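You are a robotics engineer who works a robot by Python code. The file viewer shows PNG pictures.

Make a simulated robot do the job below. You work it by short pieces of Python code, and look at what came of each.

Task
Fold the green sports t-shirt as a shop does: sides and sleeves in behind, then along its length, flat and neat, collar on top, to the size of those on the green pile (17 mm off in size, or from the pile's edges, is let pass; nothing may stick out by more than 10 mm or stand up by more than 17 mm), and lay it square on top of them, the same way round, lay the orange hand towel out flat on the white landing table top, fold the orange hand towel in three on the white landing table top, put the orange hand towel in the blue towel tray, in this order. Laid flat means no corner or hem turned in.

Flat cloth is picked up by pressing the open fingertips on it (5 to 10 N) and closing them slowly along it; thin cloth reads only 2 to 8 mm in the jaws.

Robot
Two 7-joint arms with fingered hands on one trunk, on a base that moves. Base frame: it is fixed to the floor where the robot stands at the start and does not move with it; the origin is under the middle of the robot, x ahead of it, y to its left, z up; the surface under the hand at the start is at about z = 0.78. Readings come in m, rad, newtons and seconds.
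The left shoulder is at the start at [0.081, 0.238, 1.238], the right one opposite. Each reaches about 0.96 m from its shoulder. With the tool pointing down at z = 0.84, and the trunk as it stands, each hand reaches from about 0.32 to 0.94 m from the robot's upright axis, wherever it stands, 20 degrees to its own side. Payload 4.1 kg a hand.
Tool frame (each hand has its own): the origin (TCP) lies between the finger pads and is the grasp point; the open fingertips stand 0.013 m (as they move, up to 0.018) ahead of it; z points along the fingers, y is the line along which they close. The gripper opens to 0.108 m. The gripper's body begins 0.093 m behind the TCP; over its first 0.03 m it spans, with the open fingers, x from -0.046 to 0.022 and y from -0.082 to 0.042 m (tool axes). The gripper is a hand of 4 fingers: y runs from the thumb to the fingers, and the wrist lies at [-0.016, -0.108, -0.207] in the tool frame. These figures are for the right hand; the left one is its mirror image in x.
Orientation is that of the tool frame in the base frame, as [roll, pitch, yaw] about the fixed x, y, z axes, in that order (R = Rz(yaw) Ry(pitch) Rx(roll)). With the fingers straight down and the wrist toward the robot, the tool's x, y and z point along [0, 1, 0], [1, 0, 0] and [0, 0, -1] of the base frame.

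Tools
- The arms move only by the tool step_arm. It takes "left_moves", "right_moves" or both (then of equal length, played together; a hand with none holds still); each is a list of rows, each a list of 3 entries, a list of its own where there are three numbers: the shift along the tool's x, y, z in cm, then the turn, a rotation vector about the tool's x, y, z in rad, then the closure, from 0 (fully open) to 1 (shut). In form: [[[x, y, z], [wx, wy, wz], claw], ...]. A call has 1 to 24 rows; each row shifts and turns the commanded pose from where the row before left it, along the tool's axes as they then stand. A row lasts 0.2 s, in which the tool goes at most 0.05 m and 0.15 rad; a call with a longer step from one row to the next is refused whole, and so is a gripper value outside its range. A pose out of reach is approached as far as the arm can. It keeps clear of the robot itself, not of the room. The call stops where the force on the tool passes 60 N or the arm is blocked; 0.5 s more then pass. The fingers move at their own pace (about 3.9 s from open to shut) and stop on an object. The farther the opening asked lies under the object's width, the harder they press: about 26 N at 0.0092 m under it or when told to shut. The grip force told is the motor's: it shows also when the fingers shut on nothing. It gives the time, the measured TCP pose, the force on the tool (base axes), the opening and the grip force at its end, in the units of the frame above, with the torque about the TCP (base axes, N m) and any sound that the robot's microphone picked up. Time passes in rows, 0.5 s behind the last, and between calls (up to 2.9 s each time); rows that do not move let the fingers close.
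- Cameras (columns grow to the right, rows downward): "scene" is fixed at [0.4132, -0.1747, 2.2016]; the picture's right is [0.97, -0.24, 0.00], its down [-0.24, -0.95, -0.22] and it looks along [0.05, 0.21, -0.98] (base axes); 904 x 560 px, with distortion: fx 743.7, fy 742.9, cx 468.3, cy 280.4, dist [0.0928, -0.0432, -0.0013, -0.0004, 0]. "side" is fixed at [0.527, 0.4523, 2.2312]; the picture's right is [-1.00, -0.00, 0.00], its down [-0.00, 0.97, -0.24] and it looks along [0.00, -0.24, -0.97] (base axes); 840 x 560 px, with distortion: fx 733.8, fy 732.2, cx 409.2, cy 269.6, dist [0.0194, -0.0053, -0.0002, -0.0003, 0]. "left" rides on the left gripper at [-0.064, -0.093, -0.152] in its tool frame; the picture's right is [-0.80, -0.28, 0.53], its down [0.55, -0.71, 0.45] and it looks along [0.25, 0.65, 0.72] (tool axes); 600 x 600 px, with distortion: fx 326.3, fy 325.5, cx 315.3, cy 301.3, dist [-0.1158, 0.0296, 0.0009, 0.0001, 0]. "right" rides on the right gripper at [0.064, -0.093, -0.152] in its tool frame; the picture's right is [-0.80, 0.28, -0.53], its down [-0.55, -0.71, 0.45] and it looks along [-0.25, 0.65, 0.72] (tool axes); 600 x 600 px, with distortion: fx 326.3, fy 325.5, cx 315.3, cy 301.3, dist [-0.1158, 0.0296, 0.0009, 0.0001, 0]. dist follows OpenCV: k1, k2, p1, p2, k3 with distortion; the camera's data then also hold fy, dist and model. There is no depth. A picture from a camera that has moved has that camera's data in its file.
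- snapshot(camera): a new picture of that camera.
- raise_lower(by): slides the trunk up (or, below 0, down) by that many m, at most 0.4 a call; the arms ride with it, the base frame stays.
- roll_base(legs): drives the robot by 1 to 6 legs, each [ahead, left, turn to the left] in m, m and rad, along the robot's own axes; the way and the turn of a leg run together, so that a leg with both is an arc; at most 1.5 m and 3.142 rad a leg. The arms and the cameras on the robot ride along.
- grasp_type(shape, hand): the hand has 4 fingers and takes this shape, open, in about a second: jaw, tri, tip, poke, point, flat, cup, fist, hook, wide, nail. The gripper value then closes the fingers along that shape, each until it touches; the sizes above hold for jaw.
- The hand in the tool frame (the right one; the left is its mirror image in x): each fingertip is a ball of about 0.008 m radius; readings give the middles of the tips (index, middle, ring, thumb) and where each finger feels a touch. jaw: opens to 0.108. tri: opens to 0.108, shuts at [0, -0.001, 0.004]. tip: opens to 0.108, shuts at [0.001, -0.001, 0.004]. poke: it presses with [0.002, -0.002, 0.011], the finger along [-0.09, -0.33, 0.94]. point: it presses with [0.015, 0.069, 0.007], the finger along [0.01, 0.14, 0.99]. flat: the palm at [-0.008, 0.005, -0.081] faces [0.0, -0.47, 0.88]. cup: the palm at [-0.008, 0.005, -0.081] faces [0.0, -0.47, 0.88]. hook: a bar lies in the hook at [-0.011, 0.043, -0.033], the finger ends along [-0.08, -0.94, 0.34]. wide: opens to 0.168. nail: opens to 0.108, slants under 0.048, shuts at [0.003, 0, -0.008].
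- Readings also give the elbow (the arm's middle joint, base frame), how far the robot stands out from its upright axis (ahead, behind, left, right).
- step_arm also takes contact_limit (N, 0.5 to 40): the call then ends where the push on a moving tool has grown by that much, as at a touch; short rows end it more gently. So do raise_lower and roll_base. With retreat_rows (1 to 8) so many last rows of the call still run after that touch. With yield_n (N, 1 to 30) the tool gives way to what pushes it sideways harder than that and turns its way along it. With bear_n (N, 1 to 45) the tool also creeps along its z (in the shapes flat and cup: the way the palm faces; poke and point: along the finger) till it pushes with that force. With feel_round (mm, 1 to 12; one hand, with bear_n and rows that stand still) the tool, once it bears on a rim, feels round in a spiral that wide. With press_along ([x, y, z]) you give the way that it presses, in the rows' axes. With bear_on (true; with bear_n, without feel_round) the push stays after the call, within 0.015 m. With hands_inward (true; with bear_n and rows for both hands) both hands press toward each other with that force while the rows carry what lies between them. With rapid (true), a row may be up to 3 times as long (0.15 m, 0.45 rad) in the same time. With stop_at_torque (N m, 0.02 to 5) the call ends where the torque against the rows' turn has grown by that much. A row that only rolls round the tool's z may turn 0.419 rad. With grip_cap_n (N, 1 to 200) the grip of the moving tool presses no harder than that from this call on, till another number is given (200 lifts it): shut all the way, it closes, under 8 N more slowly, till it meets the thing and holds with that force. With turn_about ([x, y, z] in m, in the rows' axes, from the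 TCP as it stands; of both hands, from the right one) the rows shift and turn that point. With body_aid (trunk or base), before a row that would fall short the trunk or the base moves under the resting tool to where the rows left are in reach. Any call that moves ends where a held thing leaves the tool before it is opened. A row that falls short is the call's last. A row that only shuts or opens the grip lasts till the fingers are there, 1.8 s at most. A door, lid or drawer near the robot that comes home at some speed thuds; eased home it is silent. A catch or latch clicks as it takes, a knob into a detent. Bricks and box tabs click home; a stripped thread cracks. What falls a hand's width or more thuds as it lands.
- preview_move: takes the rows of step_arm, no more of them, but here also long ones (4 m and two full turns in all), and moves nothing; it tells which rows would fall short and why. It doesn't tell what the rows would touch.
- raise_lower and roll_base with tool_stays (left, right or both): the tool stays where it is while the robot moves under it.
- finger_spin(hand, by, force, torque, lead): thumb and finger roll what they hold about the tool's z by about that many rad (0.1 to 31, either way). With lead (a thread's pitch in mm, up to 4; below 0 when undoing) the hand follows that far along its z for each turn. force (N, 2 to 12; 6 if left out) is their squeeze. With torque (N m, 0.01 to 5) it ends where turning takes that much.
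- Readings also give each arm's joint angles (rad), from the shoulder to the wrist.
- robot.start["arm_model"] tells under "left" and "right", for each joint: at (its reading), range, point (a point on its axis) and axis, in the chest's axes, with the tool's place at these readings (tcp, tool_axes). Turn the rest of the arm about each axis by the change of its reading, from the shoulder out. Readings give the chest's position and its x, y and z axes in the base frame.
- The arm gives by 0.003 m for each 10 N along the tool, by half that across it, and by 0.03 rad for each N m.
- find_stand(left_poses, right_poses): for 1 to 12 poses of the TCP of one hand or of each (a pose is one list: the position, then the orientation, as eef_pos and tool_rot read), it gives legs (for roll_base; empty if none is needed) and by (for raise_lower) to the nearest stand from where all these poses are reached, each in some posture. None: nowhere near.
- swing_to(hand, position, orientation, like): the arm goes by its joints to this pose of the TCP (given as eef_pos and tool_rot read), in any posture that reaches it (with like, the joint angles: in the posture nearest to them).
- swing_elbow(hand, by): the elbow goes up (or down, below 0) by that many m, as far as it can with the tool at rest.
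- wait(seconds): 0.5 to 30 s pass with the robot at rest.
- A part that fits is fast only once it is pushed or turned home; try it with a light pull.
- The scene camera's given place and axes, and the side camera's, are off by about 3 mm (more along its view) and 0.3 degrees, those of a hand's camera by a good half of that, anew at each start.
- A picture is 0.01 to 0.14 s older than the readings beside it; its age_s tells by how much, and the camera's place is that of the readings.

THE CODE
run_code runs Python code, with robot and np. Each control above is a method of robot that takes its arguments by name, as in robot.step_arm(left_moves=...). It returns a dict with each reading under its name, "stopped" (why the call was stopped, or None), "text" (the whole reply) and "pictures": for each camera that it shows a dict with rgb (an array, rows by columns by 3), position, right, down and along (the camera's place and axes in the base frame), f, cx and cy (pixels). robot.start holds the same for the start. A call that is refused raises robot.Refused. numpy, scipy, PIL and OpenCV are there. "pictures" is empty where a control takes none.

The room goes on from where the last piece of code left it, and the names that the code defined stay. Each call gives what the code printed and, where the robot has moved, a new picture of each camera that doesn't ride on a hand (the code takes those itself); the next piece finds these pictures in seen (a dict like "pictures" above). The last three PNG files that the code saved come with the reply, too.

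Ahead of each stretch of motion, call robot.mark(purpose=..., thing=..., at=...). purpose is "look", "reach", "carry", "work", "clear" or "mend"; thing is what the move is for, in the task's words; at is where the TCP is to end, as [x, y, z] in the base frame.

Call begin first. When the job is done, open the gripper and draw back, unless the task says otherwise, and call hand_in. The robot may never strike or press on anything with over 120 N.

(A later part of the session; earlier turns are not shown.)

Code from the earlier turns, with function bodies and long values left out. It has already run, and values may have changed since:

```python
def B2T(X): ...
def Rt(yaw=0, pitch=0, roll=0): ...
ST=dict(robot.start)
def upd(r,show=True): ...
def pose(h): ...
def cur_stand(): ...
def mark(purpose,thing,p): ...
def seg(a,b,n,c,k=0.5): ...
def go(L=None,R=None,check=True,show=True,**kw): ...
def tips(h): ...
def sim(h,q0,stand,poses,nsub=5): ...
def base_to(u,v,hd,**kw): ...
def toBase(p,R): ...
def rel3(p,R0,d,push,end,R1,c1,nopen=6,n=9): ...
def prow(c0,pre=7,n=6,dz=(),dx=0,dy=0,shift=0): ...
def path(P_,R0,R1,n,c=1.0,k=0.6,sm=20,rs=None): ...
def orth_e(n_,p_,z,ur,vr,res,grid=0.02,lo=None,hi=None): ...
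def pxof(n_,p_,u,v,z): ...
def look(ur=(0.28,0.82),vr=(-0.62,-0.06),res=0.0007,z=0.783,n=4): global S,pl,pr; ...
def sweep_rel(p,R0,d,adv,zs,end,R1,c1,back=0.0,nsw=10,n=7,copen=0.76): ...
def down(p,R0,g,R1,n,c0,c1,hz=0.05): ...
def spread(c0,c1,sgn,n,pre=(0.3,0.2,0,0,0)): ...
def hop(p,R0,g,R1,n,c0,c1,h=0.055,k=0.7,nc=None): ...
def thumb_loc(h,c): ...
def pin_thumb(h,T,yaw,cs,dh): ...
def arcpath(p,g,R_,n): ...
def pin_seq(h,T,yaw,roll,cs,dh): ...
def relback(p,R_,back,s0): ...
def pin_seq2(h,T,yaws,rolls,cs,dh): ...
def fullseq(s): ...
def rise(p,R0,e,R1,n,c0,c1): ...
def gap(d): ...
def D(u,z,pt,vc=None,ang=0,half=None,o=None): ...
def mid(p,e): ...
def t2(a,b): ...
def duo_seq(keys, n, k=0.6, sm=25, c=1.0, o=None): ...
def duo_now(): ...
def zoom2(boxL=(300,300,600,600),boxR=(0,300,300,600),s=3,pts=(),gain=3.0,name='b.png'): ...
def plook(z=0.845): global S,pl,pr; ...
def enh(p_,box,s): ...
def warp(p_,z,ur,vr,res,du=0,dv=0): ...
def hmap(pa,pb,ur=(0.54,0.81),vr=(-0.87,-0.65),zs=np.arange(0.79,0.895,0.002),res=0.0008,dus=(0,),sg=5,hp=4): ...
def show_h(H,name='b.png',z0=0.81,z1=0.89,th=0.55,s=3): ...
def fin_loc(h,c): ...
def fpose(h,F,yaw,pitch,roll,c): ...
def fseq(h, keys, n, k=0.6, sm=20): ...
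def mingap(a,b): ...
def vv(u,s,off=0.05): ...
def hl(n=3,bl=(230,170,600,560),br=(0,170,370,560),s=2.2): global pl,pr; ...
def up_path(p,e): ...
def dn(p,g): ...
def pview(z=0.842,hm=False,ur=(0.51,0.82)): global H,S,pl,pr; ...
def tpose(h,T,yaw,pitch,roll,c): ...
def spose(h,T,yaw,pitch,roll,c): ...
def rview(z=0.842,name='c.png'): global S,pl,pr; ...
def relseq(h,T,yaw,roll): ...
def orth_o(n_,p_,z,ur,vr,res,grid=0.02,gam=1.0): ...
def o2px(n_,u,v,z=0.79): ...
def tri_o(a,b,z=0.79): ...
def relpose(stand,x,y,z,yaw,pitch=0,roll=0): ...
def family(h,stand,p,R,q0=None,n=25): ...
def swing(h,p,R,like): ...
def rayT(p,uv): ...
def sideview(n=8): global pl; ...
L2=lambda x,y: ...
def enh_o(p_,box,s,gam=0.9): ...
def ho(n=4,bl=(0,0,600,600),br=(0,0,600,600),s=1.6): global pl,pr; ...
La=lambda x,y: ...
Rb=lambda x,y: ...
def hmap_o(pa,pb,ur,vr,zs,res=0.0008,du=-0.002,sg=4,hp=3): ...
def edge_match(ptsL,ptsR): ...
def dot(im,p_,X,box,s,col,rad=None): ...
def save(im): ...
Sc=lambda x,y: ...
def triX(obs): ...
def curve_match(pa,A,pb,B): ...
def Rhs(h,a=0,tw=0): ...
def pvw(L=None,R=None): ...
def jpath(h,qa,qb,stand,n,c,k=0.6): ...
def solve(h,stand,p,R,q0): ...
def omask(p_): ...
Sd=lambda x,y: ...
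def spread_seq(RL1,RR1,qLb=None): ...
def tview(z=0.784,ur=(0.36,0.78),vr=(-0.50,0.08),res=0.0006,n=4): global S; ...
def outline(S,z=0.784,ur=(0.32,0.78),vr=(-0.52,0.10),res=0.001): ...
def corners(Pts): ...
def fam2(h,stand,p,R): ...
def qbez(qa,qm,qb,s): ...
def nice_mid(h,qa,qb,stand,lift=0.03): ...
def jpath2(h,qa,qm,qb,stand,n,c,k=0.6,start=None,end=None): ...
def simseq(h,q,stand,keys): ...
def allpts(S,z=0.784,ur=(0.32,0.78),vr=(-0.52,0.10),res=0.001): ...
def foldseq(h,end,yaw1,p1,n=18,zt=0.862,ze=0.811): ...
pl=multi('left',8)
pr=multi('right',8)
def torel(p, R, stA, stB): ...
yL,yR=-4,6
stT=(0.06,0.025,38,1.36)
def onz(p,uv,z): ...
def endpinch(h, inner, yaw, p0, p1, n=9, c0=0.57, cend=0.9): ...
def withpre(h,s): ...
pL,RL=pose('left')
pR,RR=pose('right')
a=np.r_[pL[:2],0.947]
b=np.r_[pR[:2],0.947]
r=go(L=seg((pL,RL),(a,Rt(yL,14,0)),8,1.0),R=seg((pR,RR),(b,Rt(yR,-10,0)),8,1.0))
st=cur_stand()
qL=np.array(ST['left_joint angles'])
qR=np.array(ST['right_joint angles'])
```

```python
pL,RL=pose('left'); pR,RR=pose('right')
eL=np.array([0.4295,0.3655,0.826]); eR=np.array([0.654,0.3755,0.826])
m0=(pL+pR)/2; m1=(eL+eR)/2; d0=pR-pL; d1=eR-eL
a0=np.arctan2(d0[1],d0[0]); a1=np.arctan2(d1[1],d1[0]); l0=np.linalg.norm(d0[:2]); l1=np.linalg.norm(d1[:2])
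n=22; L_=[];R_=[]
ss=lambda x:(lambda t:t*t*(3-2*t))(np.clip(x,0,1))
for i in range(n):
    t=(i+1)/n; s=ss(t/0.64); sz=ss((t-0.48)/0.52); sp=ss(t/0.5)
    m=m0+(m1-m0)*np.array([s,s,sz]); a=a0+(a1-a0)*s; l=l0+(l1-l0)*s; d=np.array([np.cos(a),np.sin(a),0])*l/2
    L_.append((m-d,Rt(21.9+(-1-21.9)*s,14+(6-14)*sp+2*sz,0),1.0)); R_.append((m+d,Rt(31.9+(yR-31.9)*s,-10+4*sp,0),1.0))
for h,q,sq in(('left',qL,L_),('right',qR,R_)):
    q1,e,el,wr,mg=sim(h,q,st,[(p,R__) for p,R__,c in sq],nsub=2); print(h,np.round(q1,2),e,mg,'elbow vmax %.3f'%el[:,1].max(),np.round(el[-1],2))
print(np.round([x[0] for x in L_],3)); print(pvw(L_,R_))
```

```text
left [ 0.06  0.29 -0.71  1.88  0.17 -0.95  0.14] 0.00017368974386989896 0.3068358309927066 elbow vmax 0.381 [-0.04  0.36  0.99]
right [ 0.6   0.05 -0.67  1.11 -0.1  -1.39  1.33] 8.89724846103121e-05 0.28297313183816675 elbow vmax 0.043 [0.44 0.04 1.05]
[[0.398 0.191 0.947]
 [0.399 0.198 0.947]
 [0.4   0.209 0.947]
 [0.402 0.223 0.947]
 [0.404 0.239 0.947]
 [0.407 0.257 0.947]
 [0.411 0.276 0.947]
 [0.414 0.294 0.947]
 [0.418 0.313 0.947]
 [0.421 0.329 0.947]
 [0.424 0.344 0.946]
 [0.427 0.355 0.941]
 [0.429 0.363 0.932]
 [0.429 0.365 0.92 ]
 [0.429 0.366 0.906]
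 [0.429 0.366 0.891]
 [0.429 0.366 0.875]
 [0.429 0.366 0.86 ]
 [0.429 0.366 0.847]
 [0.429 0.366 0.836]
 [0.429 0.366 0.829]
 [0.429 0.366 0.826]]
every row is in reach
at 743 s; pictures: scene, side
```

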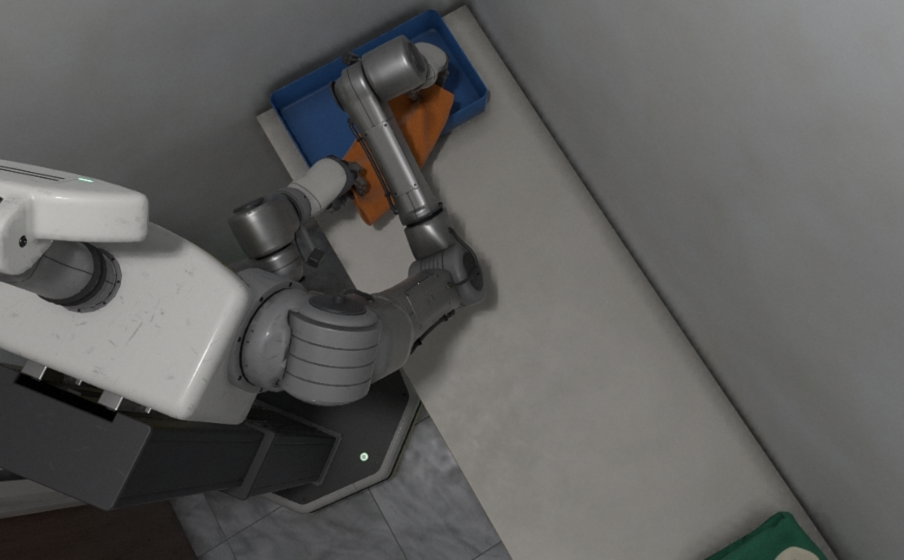

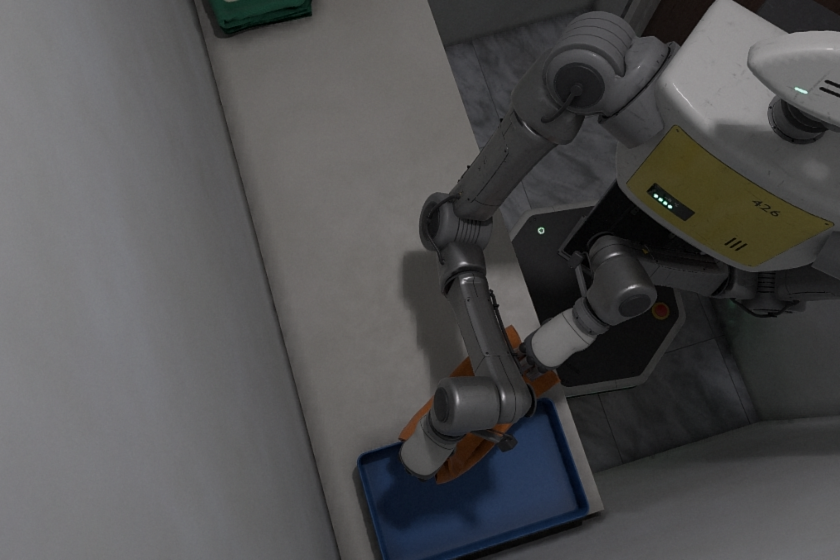

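```python
def pairpose(s,sz,sp):
    m=m0+(m1-m0)*np.array([s,s,sz]); a=a0+(a1-a0)*s; l=l0+(l1-l0)*s; d=np.array([np.cos(a),np.sin(a),0])*l/2
    return (m-d,Rt(21.9+(-1-21.9)*s,14+(6-14)*sp+2*sz,0),1.0),(m+d,Rt(31.9+(yR-31.9)*s,-10+4*sp,0),1.0)
n=12; PP=[pairpose(0.88*ss((i+1)/n),0.06*ss((i+1)/n),ss((i+1)/n/0.8)) for i in range(n)]
mark('carry','orange hand towel',(0.4295,0.3655,0.803))
go(L=[x[0] for x in PP],R=[x[1] for x in PP])
ho(4,(0,0,600,600),(0,0,600,600),1.55)
```

```text
left p [0.4244 0.344  0.9395] yaw 1.7 z [ 0.11  0.   -0.99] F [ 0.2 -2.1  0.2] w 0.0003 gf 25.9 elb [-0.02  0.43  1.02] q [ 0.24  0.43 -0.87  2.18  0.14 -1.28  0.49]
right p [0.648  0.3661 0.9393] yaw 9.1 z [-0.1  -0.01 -0.99] F [-0.2 -0.3 -0.8] w 0.0077 gf 26.2 elb [0.49 0.01 1.08] q [ 0.67  0.21 -0.74  1.49  0.08 -1.68  1.33]
t 746.9 base [0.058 0.019] hd 37.5 chest z 1.3606 out [0.73, 0.29, 0.45, 0.34]
{"left joints allow a turn about the tool's z of": [2.269, -1.222], "right joints allow a turn about the tool's z of": [1.396, -2.618]}
at 747 s; pictures: scene, side, a.png
```

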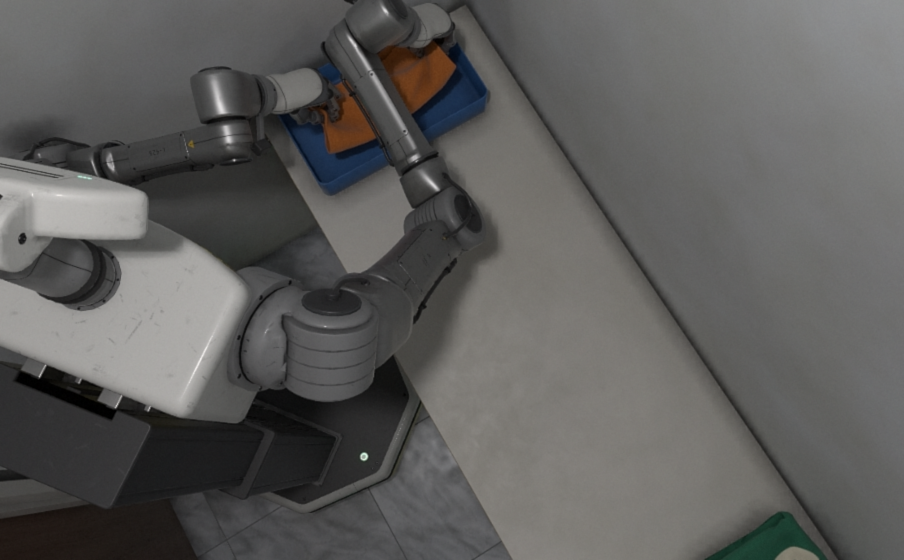

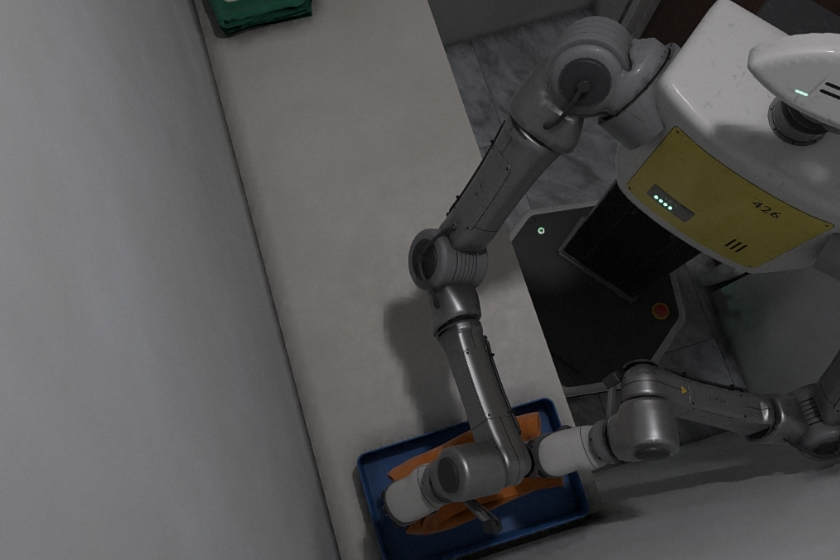

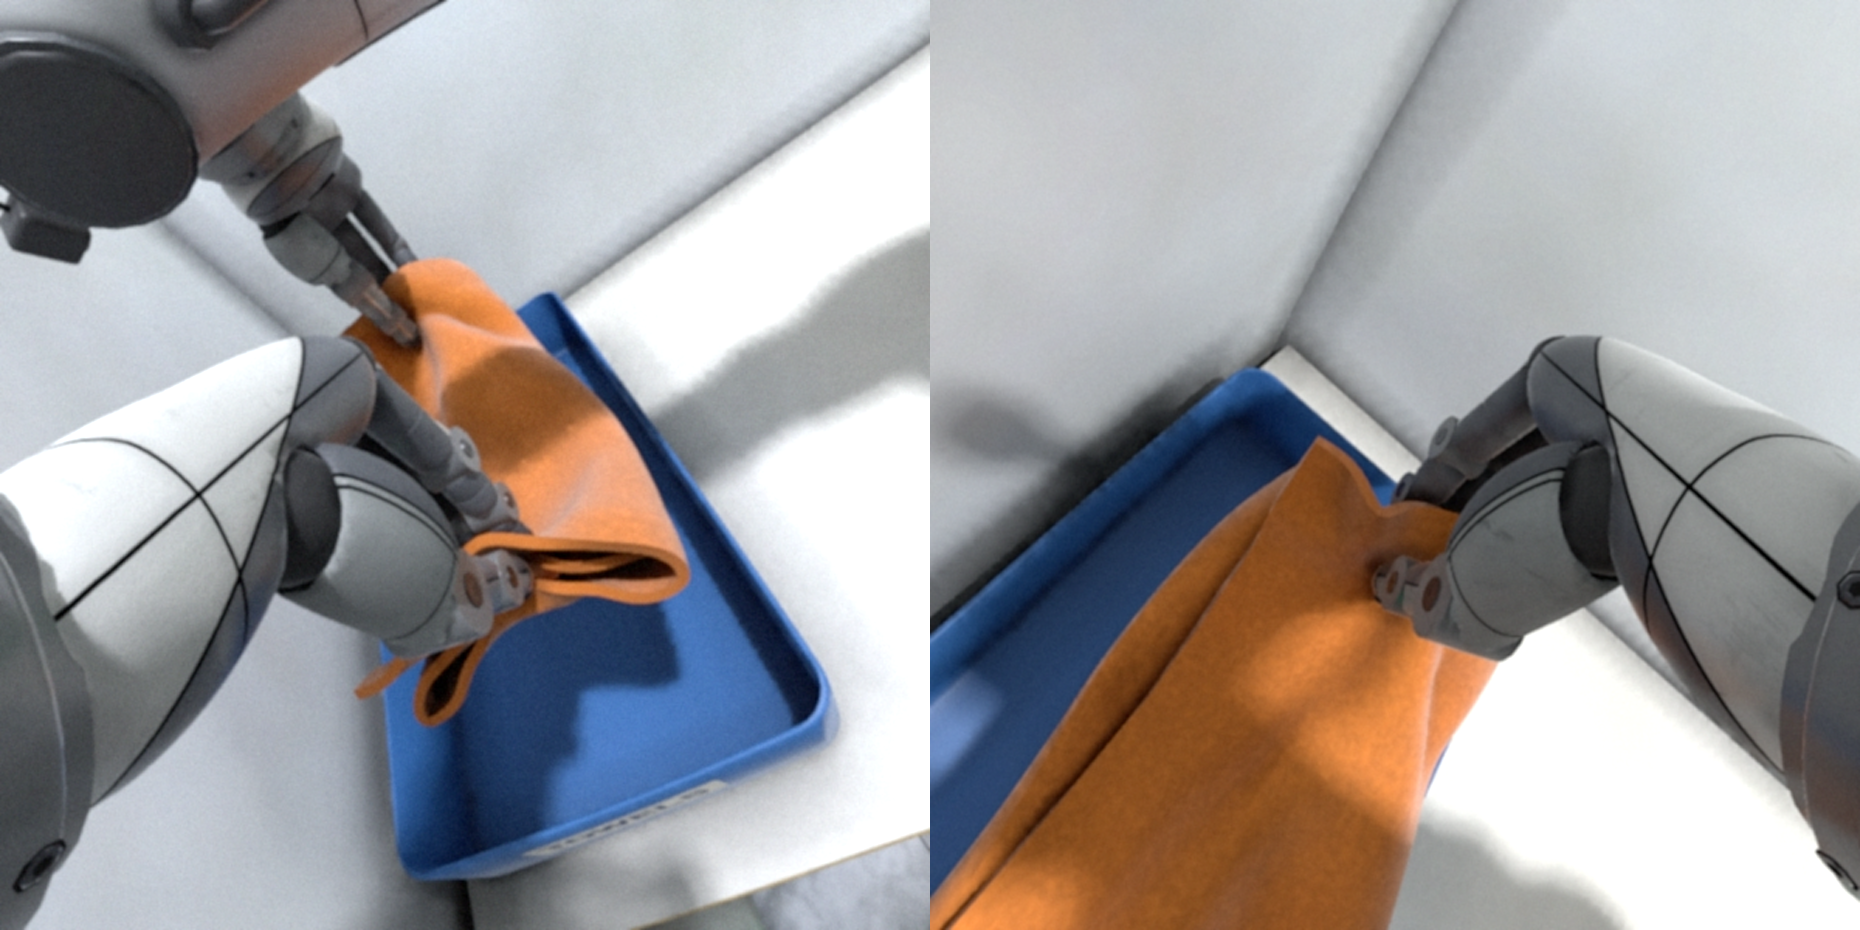

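```python
pL,RL=pose('left'); st=cur_stand(); print(np.round(B2T(np.array(ST['left_elbow'])),4), ST['left_fingertips'], [k for k in ST if 'touch' in k], ST['left_ft_torque'])
for el,q in family('left',st,pL,RL): print(np.round(el,3),np.round(q,2))
```

```text
[-0.0175  0.4278  1.018 ] [[-0.0091, 0.0123, 0.0061], [0.0102, 0.0106, 0.0055], [0.0281, 0.0029, -0.0007], [-0.002, -0.0025, 0.0007]] ['right_touch', 'left_touch'] [0.22, -0.03, 0.3]
[0.019 0.24  0.975] [ 0.   -0.06 -0.5   2.15  0.05 -1.44 -0.13]
[0.002 0.292 0.975] [ 0.05  0.08 -0.59  2.16  0.09 -1.41  0.04]
[0.033 0.206 0.98 ] [-0.03 -0.16 -0.44  2.14  0.01 -1.46 -0.25]
[0.035 0.203 0.981] [-0.03 -0.17 -0.44  2.14  0.01 -1.46 -0.26]
[-0.008  0.342  0.983] [ 0.11  0.21 -0.68  2.17  0.12 -1.37  0.2 ]
[-0.009  0.345  0.983] [ 0.11  0.22 -0.69  2.17  0.12 -1.37  0.21]
[-0.013  0.381  0.994] [ 0.16  0.31 -0.76  2.18  0.13 -1.33  0.32]
[-0.014  0.391  0.998] [ 0.18  0.33 -0.78  2.18  0.14 -1.33  0.36]
[-0.014  0.392  0.998] [ 0.18  0.33 -0.78  2.18  0.14 -1.33  0.36]
[-0.014  0.426  1.013] [ 0.24  0.42 -0.86  2.18  0.15 -1.29  0.47]
[-0.014  0.434  1.017] [ 0.25  0.44 -0.87  2.18  0.15 -1.28  0.5 ]
[-0.014  0.44   1.02 ] [ 0.26  0.45 -0.89  2.19  0.15 -1.28  0.52]
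[-0.014  0.44   1.02 ] [ 0.26  0.45 -0.89  2.19  0.15 -1.28  0.52]
[-0.009  0.479  1.044] [ 0.35  0.54 -0.99  2.19  0.15 -1.23  0.67]
[-0.008  0.483  1.047] [ 0.36  0.55 -1.01  2.19  0.15 -1.23  0.68]
[1.000e-03 5.150e-01 1.074e+00] [ 0.45  0.63 -1.12  2.19  0.15 -1.18  0.82]
[0.003 0.52  1.078] [ 0.46  0.64 -1.13  2.19  0.15 -1.18  0.84]
[0.015 0.546 1.106] [ 0.55  0.7  -1.24  2.19  0.13 -1.14  0.97]
[0.018 0.551 1.113] [ 0.58  0.72 -1.27  2.19  0.13 -1.13  1.  ]
[0.032 0.57  1.139] [ 0.67  0.76 -1.38  2.19  0.11 -1.1   1.12]
[0.04  0.579 1.154] [ 0.72  0.77 -1.44  2.19  0.1  -1.08  1.18]
[0.044 0.583 1.161] [ 0.75  0.78 -1.47  2.19  0.09 -1.07  1.22]
[0.046 0.584 1.164] [ 0.76  0.79 -1.48  2.19  0.09 -1.07  1.23]
[0.051 0.588 1.173] [ 0.79  0.79 -1.52  2.19  0.08 -1.06  1.27]
at 747 s; pictures: none, as the robot has not moved
```

```python
print(ST['left_touch'],ST['right_touch'])
mark('carry','orange hand towel',(0.4295,0.3655,0.826))
r=upd(robot.swing_elbow(hand='left',by=-0.035))
elv=B2T(np.array(ST['left_elbow']))[1]
if elv<0.375 and not r.get('stopped'):
    pL,RL=pose('left'); pR,RR=pose('right'); n=10
    sq=[]
    for i in range(n):
        t=(i+1)/n; s=ss(t/0.55); sz=ss(t)
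        w=np.array([s,s,sz])
        sq.append(((pL+(eL-pL)*w,Rt(1.7+(-1-1.7)*s,6+1*sz,0),1.0),(pR+(eR-pR)*w,Rt(9.1+(yR-9.1)*s,-6,0),1.0)))
    go(L=[x[0] for x in sq],R=[x[1] for x in sq])
ho(4,(100,100,600,600),(0,100,500,600),1.85)
```

```text
[[-0.0068, 0.0144, 0.0136], None, None, None] [[0.0097, 0.0122, 0.0132], [-0.0144, 0.0101, 0.0118], None, None]
left p [0.4249 0.3444 0.9394] yaw 1.7 z [ 0.11  0.   -0.99] F [-0.2 -1.2 -0.7] w 0.0003 gf 26.1 elb [-0.01  0.34  0.99] q [ 0.11  0.21 -0.68  2.17  0.11 -1.36  0.19]
right p [0.6482 0.3662 0.9389] yaw 9.1 z [-0.1  -0.01 -0.99] F [-0.1  0.  -1.6] w 0.0077 gf 26.5 elb [0.49 0.01 1.08] q [ 0.67  0.21 -0.74  1.48  0.08 -1.68  1.33]
t 748.0 base [0.058 0.019] hd 37.5 chest z 1.3608 out [0.73, 0.29, 0.37, 0.34]
left p [0.4289 0.3655 0.8257] yaw -0.9 z [ 0.13  0.   -0.99] F [-0.  -2.8 -0.4] w 0.0003 gf 25.9 elb [-0.04  0.34  0.99] q [ 0.05  0.25 -0.68  1.88  0.16 -0.98  0.08]
right p [0.6538 0.3748 0.8265] yaw 6.2 z [-0.11 -0.01 -0.99] F [ 1.1  0.7 -1.3] w 0.0077 gf 25.6 elb [0.47 0.02 1.07] q [ 0.66  0.16 -0.87  1.16  0.07 -1.4   1.48]
t 750.6 base [0.058 0.019] hd 37.5 chest z 1.3602 out [0.74, 0.29, 0.39, 0.33]
{"left joints allow a turn about the tool's z of": [2.269, -0.524], "right joints allow a turn about the tool's z of": [0.873, -2.094]}
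at 751 s; pictures: scene, side, a.png
```

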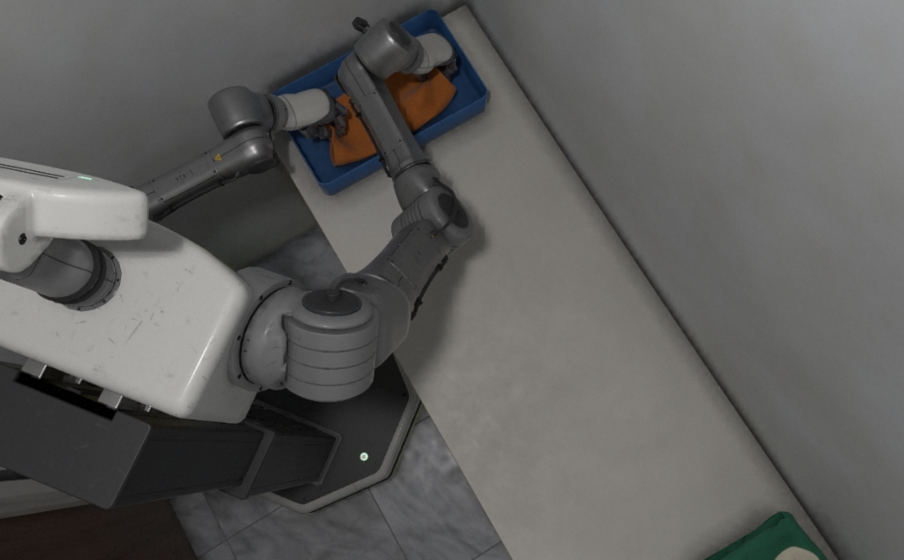

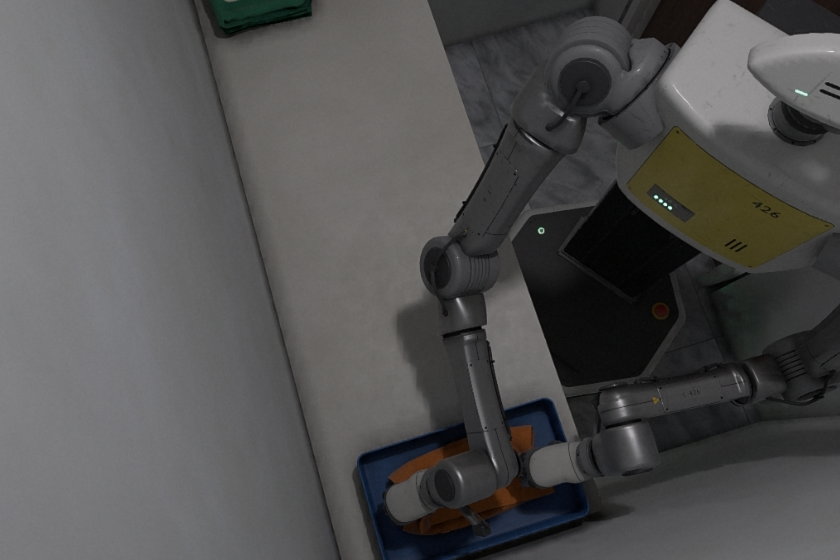

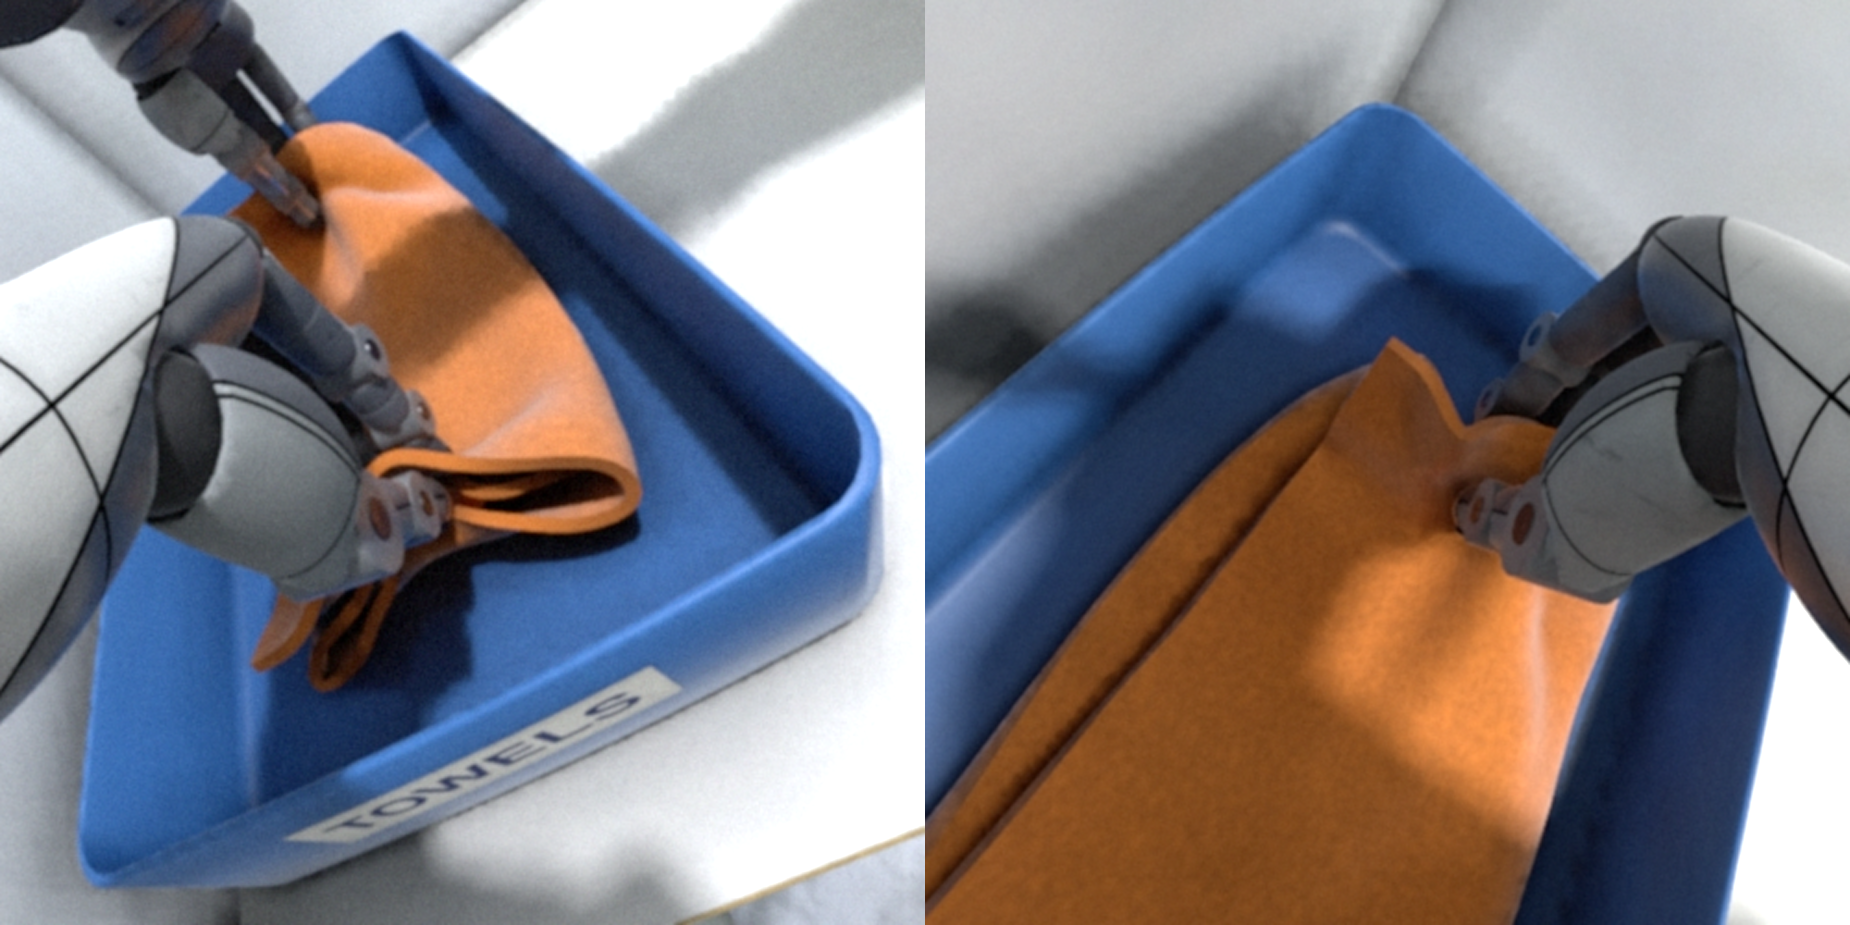

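```python
pL,RL=pose('left'); pR,RR=pose('right')
a=np.array([0.4285,0.3655,0.806]); b=np.array([0.655,0.375,0.806]); RLa=Rt(-1,4,0); RRa=Rt(5,-4,0)
Lq=seg((pL,RL),(a,RLa),5,1.0); Rq=seg((pR,RR),(b,RRa),5,1.0)
for c in (0.93,0.86,0.79,0.72,0.72,0.72,0.72): Lq.append((a,RLa,c)); Rq.append((b,RRa,c))
mark('carry','orange hand towel',a)
r=go(L=Lq,R=Rq,contact_limit=9)
print(ST['left_touch'],ST['right_touch'])
ho(4,(100,100,600,600),(0,100,500,600),1.85)
```

```text
left p [0.4288 0.3654 0.8063] yaw -1.2 z [ 0.07 -0.   -1.  ] F [-0.6 -2.5  0.8] w 0.0304 gf 0.0 elb [-0.03  0.34  0.99] q [ 0.07  0.24 -0.69  1.82  0.17 -1.    0.08]
right p [0.6551 0.3748 0.8066] yaw 4.7 z [-0.07 -0.01 -1.  ] F [1.2 0.3 0.1] w 0.0206 gf 0.8 elb [0.47 0.03 1.07] q [ 0.66  0.15 -0.91  1.09  0.03 -1.35  1.55]
t 755.0 base [0.058 0.019] hd 37.4 chest z 1.3602 out [0.74, 0.29, 0.38, 0.33]
{'left_mean force': [-0.22, -2.78, 0.8], 'right_mean force': [0.93, 0.57, 0.02], "left joints allow a turn about the tool's z of": [2.269, -0.524], "right joints allow a turn about the tool's z of": [0.698, -1.571]}
[[-0.0068, 0.0144, 0.0136], None, None, None] [[0.0097, 0.0122, 0.0132], [-0.0144, 0.0101, 0.0118], None, None]
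at 755 s; pictures: scene, side, a.png
```

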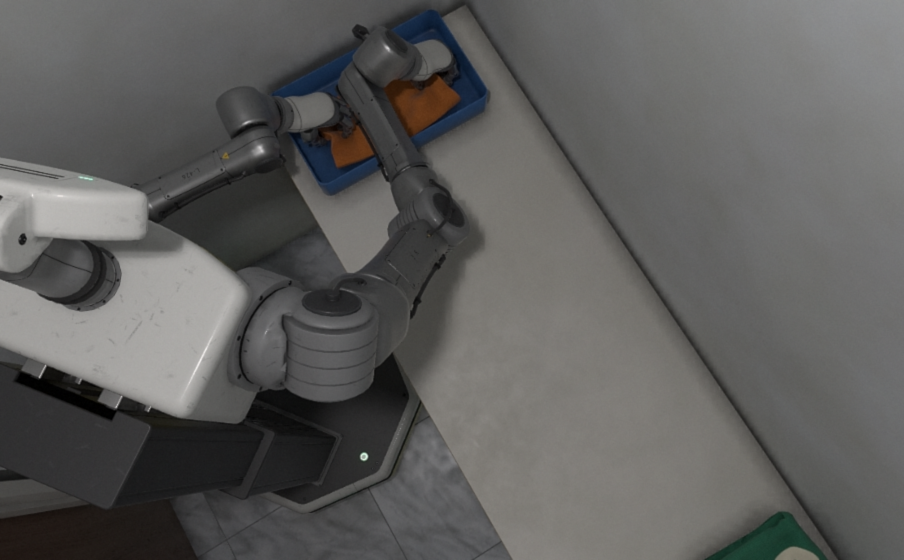

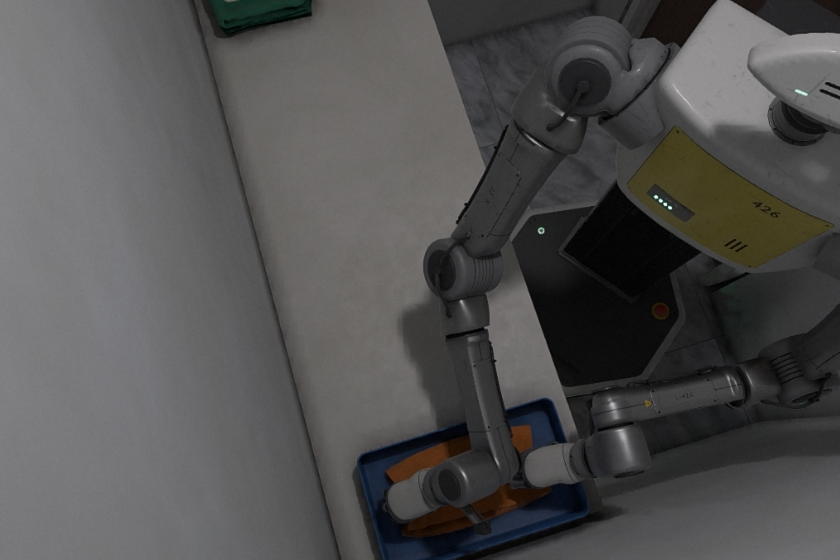

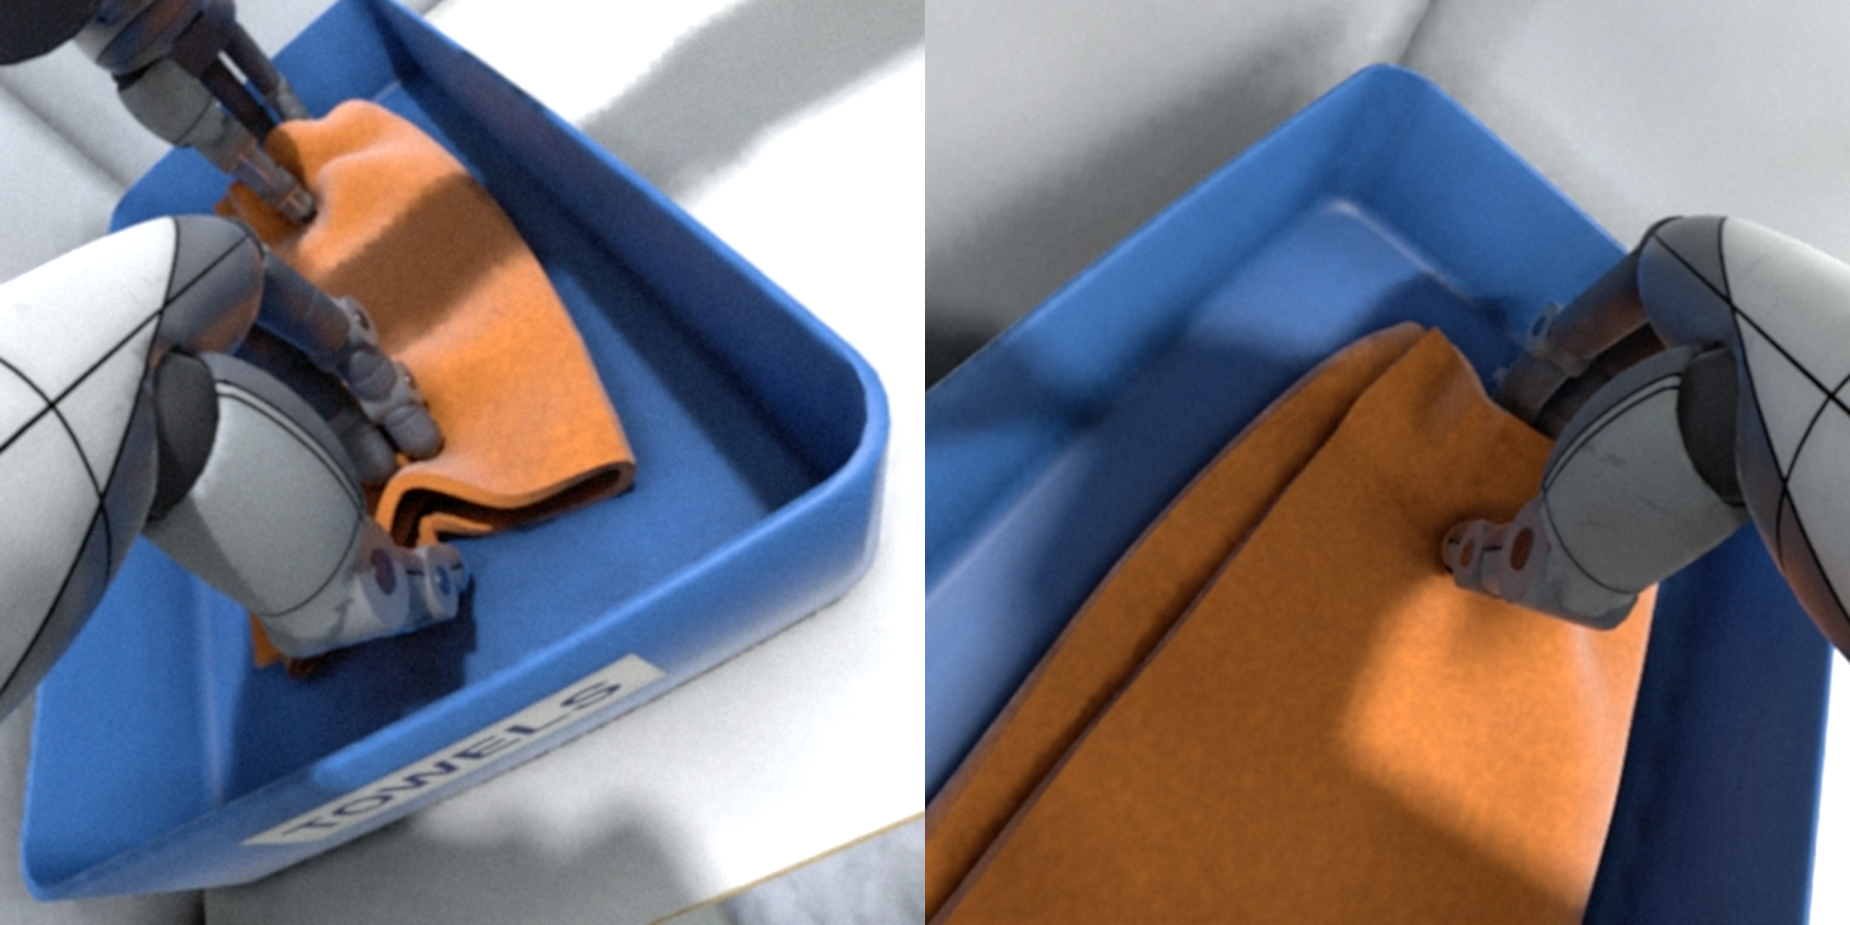

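```python
print(np.round(tips('right'),4),ST['right_fingertips'],r.get('right_touch'),r.get('left_touch'))
pL,RL=pose('left'); pR,RR=pose('right')
a=np.array([0.428,0.360,0.885]); b=np.array([0.652,0.370,0.885])
mark('clear','orange hand towel',a)
r=go(L=seg((pL,RL),(a,RL),8,0.72),R=seg((pR,RR),(b,RR),8,0.72))
ho(4,(100,100,600,600),(0,100,500,600),1.85)
```

```text
[[0.6708 0.3837 0.8014]
 [0.6725 0.366  0.802 ]
 [0.6686 0.3472 0.8058]
 [0.6355 0.3716 0.8053]] [[0.0076, 0.0167, 0.004], [-0.0102, 0.0169, 0.0035], [-0.0286, 0.0112, 0.0001], [-0.0015, -0.0196, 0.0027]] None None
left p [0.4284 0.36   0.8848] yaw -1.2 z [ 0.07 -0.   -1.  ] F [-0.1 -2.1  0. ] w 0.0311 gf 0.0 elb [-0.02  0.35  0.99] q [ 0.1   0.24 -0.67  2.02  0.18 -1.23  0.12]
right p [0.6517 0.3697 0.8851] yaw 4.7 z [-0.07 -0.01 -1.  ] F [ 1.2 -0.5 -2.3] w 0.0136 gf 0.7 elb [0.49 0.01 1.08] q [ 0.67  0.2  -0.85  1.34  0.06 -1.57  1.48]
t 757.1 base [0.058 0.019] hd 37.5 chest z 1.3611 out [0.73, 0.29, 0.38, 0.34]
{"left joints allow a turn about the tool's z of": [2.094, -0.698], "right joints allow a turn about the tool's z of": [1.222, -2.443]}
at 757 s; pictures: scene, side, a.png
```

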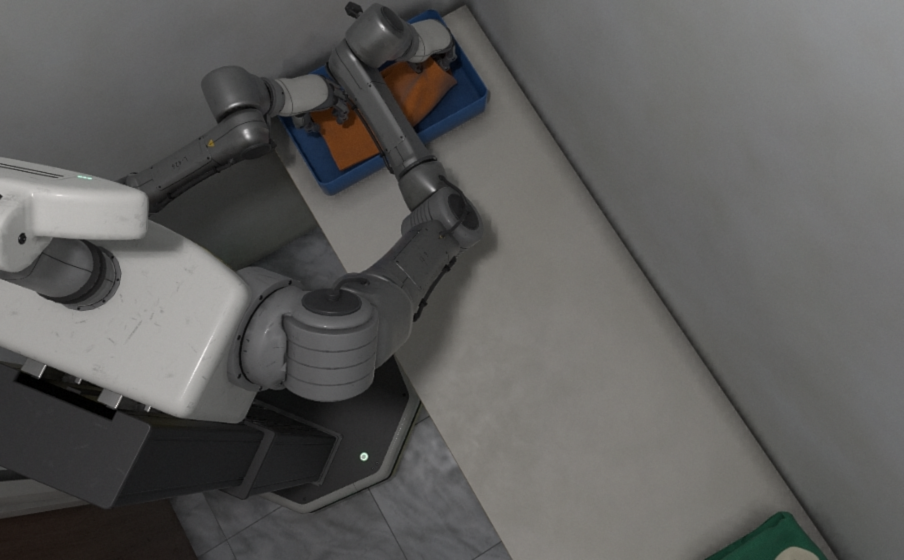

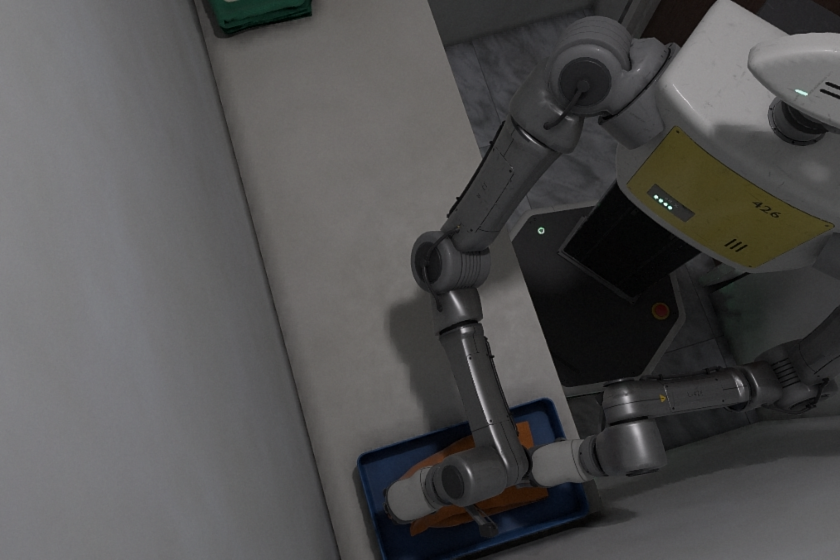

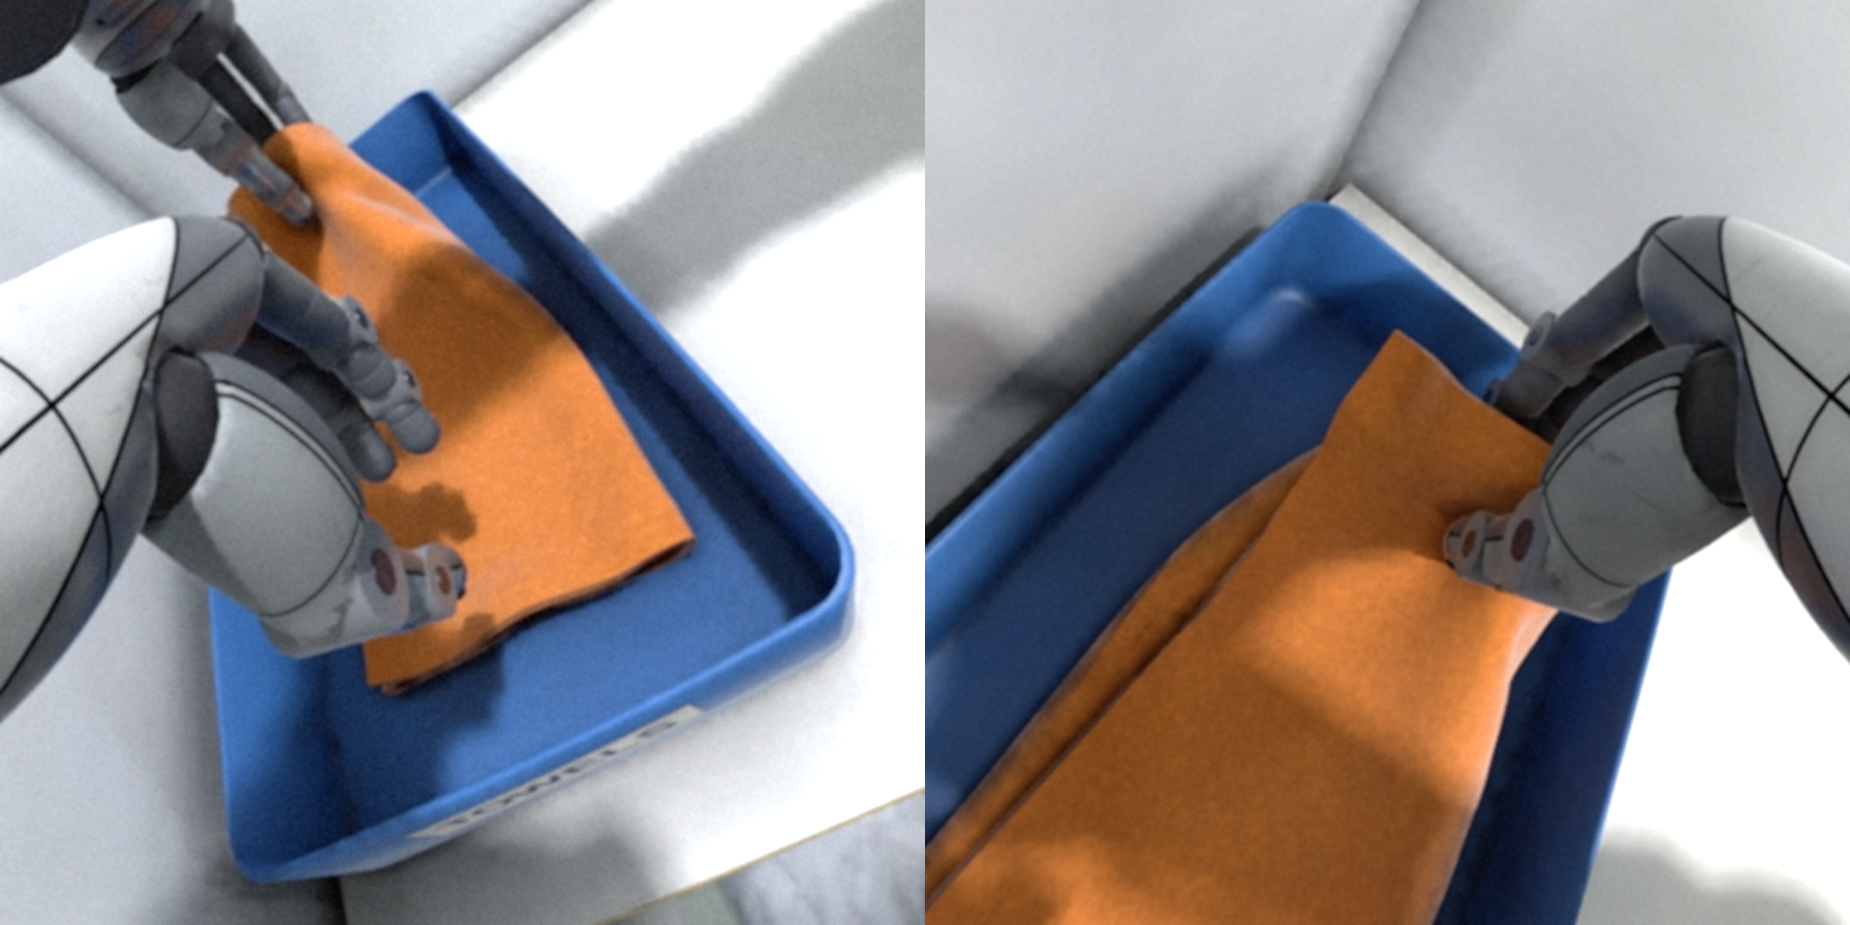

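```python
for px in [(690,545),(385,690),(540,617)]: print('near end',np.round(onz(pl,(px[0]/1.85+100,px[1]/1.85+100),0.787),4))
for px in [(600,390),(640,465)]: print('right side',np.round(onz(pl,(px[0]/1.85+100,px[1]/1.85+100),0.79),4))
for px in [(1000-925,765),(1100-925,635)]: print('left side',np.round(onz(pr,(px[0]/1.85,px[1]/1.85+100),0.79),4))
for px in [(1310-925,201),(1500-925,340)]: print('rim',np.round(onz(pr,(px[0]/1.85,px[1]/1.85+100),0.853),4))
print(np.round(tips('right'),4),ST['right_fingertips'])
print(r['text'])
```

```text
near end [0.4055 0.2996 0.787 ]
near end [0.4134 0.4438 0.787 ]
near end [0.4098 0.365  0.787 ]
right side [0.4851 0.2939 0.79  ]
right side [0.4431 0.2983 0.79  ]
left side [0.5244 0.441  0.79  ]
left side [0.5673 0.4419 0.79  ]
rim [0.7225 0.4822 0.853 ]
rim [0.7276 0.3886 0.853 ]
[[0.6642 0.3796 0.8802]
 [0.6652 0.3603 0.8803]
 [0.6624 0.3424 0.8837]
 [0.6335 0.3672 0.8832]] [[0.0088, 0.0136, 0.0039], [-0.0105, 0.013, 0.0039], [-0.0281, 0.0085, 0.0009], [-0.001, -0.0182, 0.0032]]
time: 757.1
left_eef_pos: [0.3077, 0.4674, 0.8848]
left_tool_rot: [3.072, 0.0, 1.84]
left_wrist_force: [0.5, -2.0, 0.0]
left_ft_torque: [0.21, 0.09, 0.19]
left_gripper_width: 0.0311
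left_grip_force: 0.0
left_shape: jaw
left_fingertips: [[-0.0087, 0.0235, 0.0042], [0.0101, 0.0231, 0.004], [0.0272, 0.0232, -0.0001], [0.0009, -0.0232, 0.0034]]
left_joint angles: [0.105, 0.237, -0.668, 2.023, 0.182, -1.227, 0.117]
left_elbow: [-0.119, 0.328, 0.989]
right_eef_pos: [0.5189, 0.5405, 0.8851]
right_tool_rot: [-3.072, 0.002, 1.943]
right_wrist_force: [1.3, -0.1, -2.3]
right_ft_torque: [0.0, 0.1, 0.0]
right_gripper_width: 0.0136
right_grip_force: 0.7
right_shape: jaw
right_fingertips: [[0.0088, 0.0136, 0.0039], [-0.0105, 0.013, 0.0039], [-0.0281, 0.0085, 0.0009], [-0.001, -0.0182, 0.0032]]
right_joint angles: [0.668, 0.202, -0.846, 1.34, 0.056, -1.566, 1.484]
right_elbow: [0.461, 0.152, 1.077]
left joints allow a turn about the tool's z of: [2.094, -0.698]
right joints allow a turn about the tool's z of: [1.222, -2.443]
trunk travel left (down, up): [-0.867, 0.073]
robot x, y, heading: [0.05, 0.0344, 0.944]
stands out: [0.73, 0.29, 0.38, 0.34]
chest position: [0.0537, 0.0396, 1.3611]
chest axes: [[0.5871, 0.8095, -0.0033], [-0.8095, 0.5871, -0.0002], [0.0018, 0.0028, 1.0]]
at 757 s; pictures: none, as the robot has not moved
```

```python
pR,RR=pose('right'); b=np.array([0.665,0.373,0.838]); RRb=Rt(3,-5,0)
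Rq=seg((pR,RR),(b,RRb),6,0.72)
for c in (0.62,0.52,0.45,0.45,0.45,0.45,0.45,0.45): Rq.append((b,RRb,c))
mark('mend','orange hand towel',b)
r=go(R=Rq)
print(np.round(tips('right'),4))
ho(4,(100,100,600,600),(0,100,500,600),1.85)
```

```text
left p [0.4284 0.36   0.8844] yaw -1.2 z [ 0.07 -0.   -1.  ] F [-0.1 -2.3  0. ] w 0.0311 gf 0.0 elb [-0.02  0.35  0.99] q [ 0.1   0.24 -0.67  2.02  0.18 -1.23  0.12]
right p [0.6649 0.3731 0.8371] yaw 3.1 z [-0.09 -0.01 -1.  ] F [ 0.5  0.6 -0.9] w 0.0584 gf 0.0 elb [0.48 0.03 1.08] q [ 0.68  0.16 -0.86  1.15  0.06 -1.43  1.51]
t 761.9 base [0.058 0.019] hd 37.5 chest z 1.361 out [0.76, 0.29, 0.38, 0.33]
{'left_mean force': [0.59, -2.15, -0.07], 'right_mean force': [0.26, 0.71, -0.84], "right joints allow a turn about the tool's z of": [0.873, -2.269]}
[[0.7001 0.3836 0.8284]
 [0.7019 0.365  0.831 ]
 [0.7039 0.3473 0.8342]
 [0.627  0.3669 0.8381]]
at 762 s; pictures: scene, side, a.png
```

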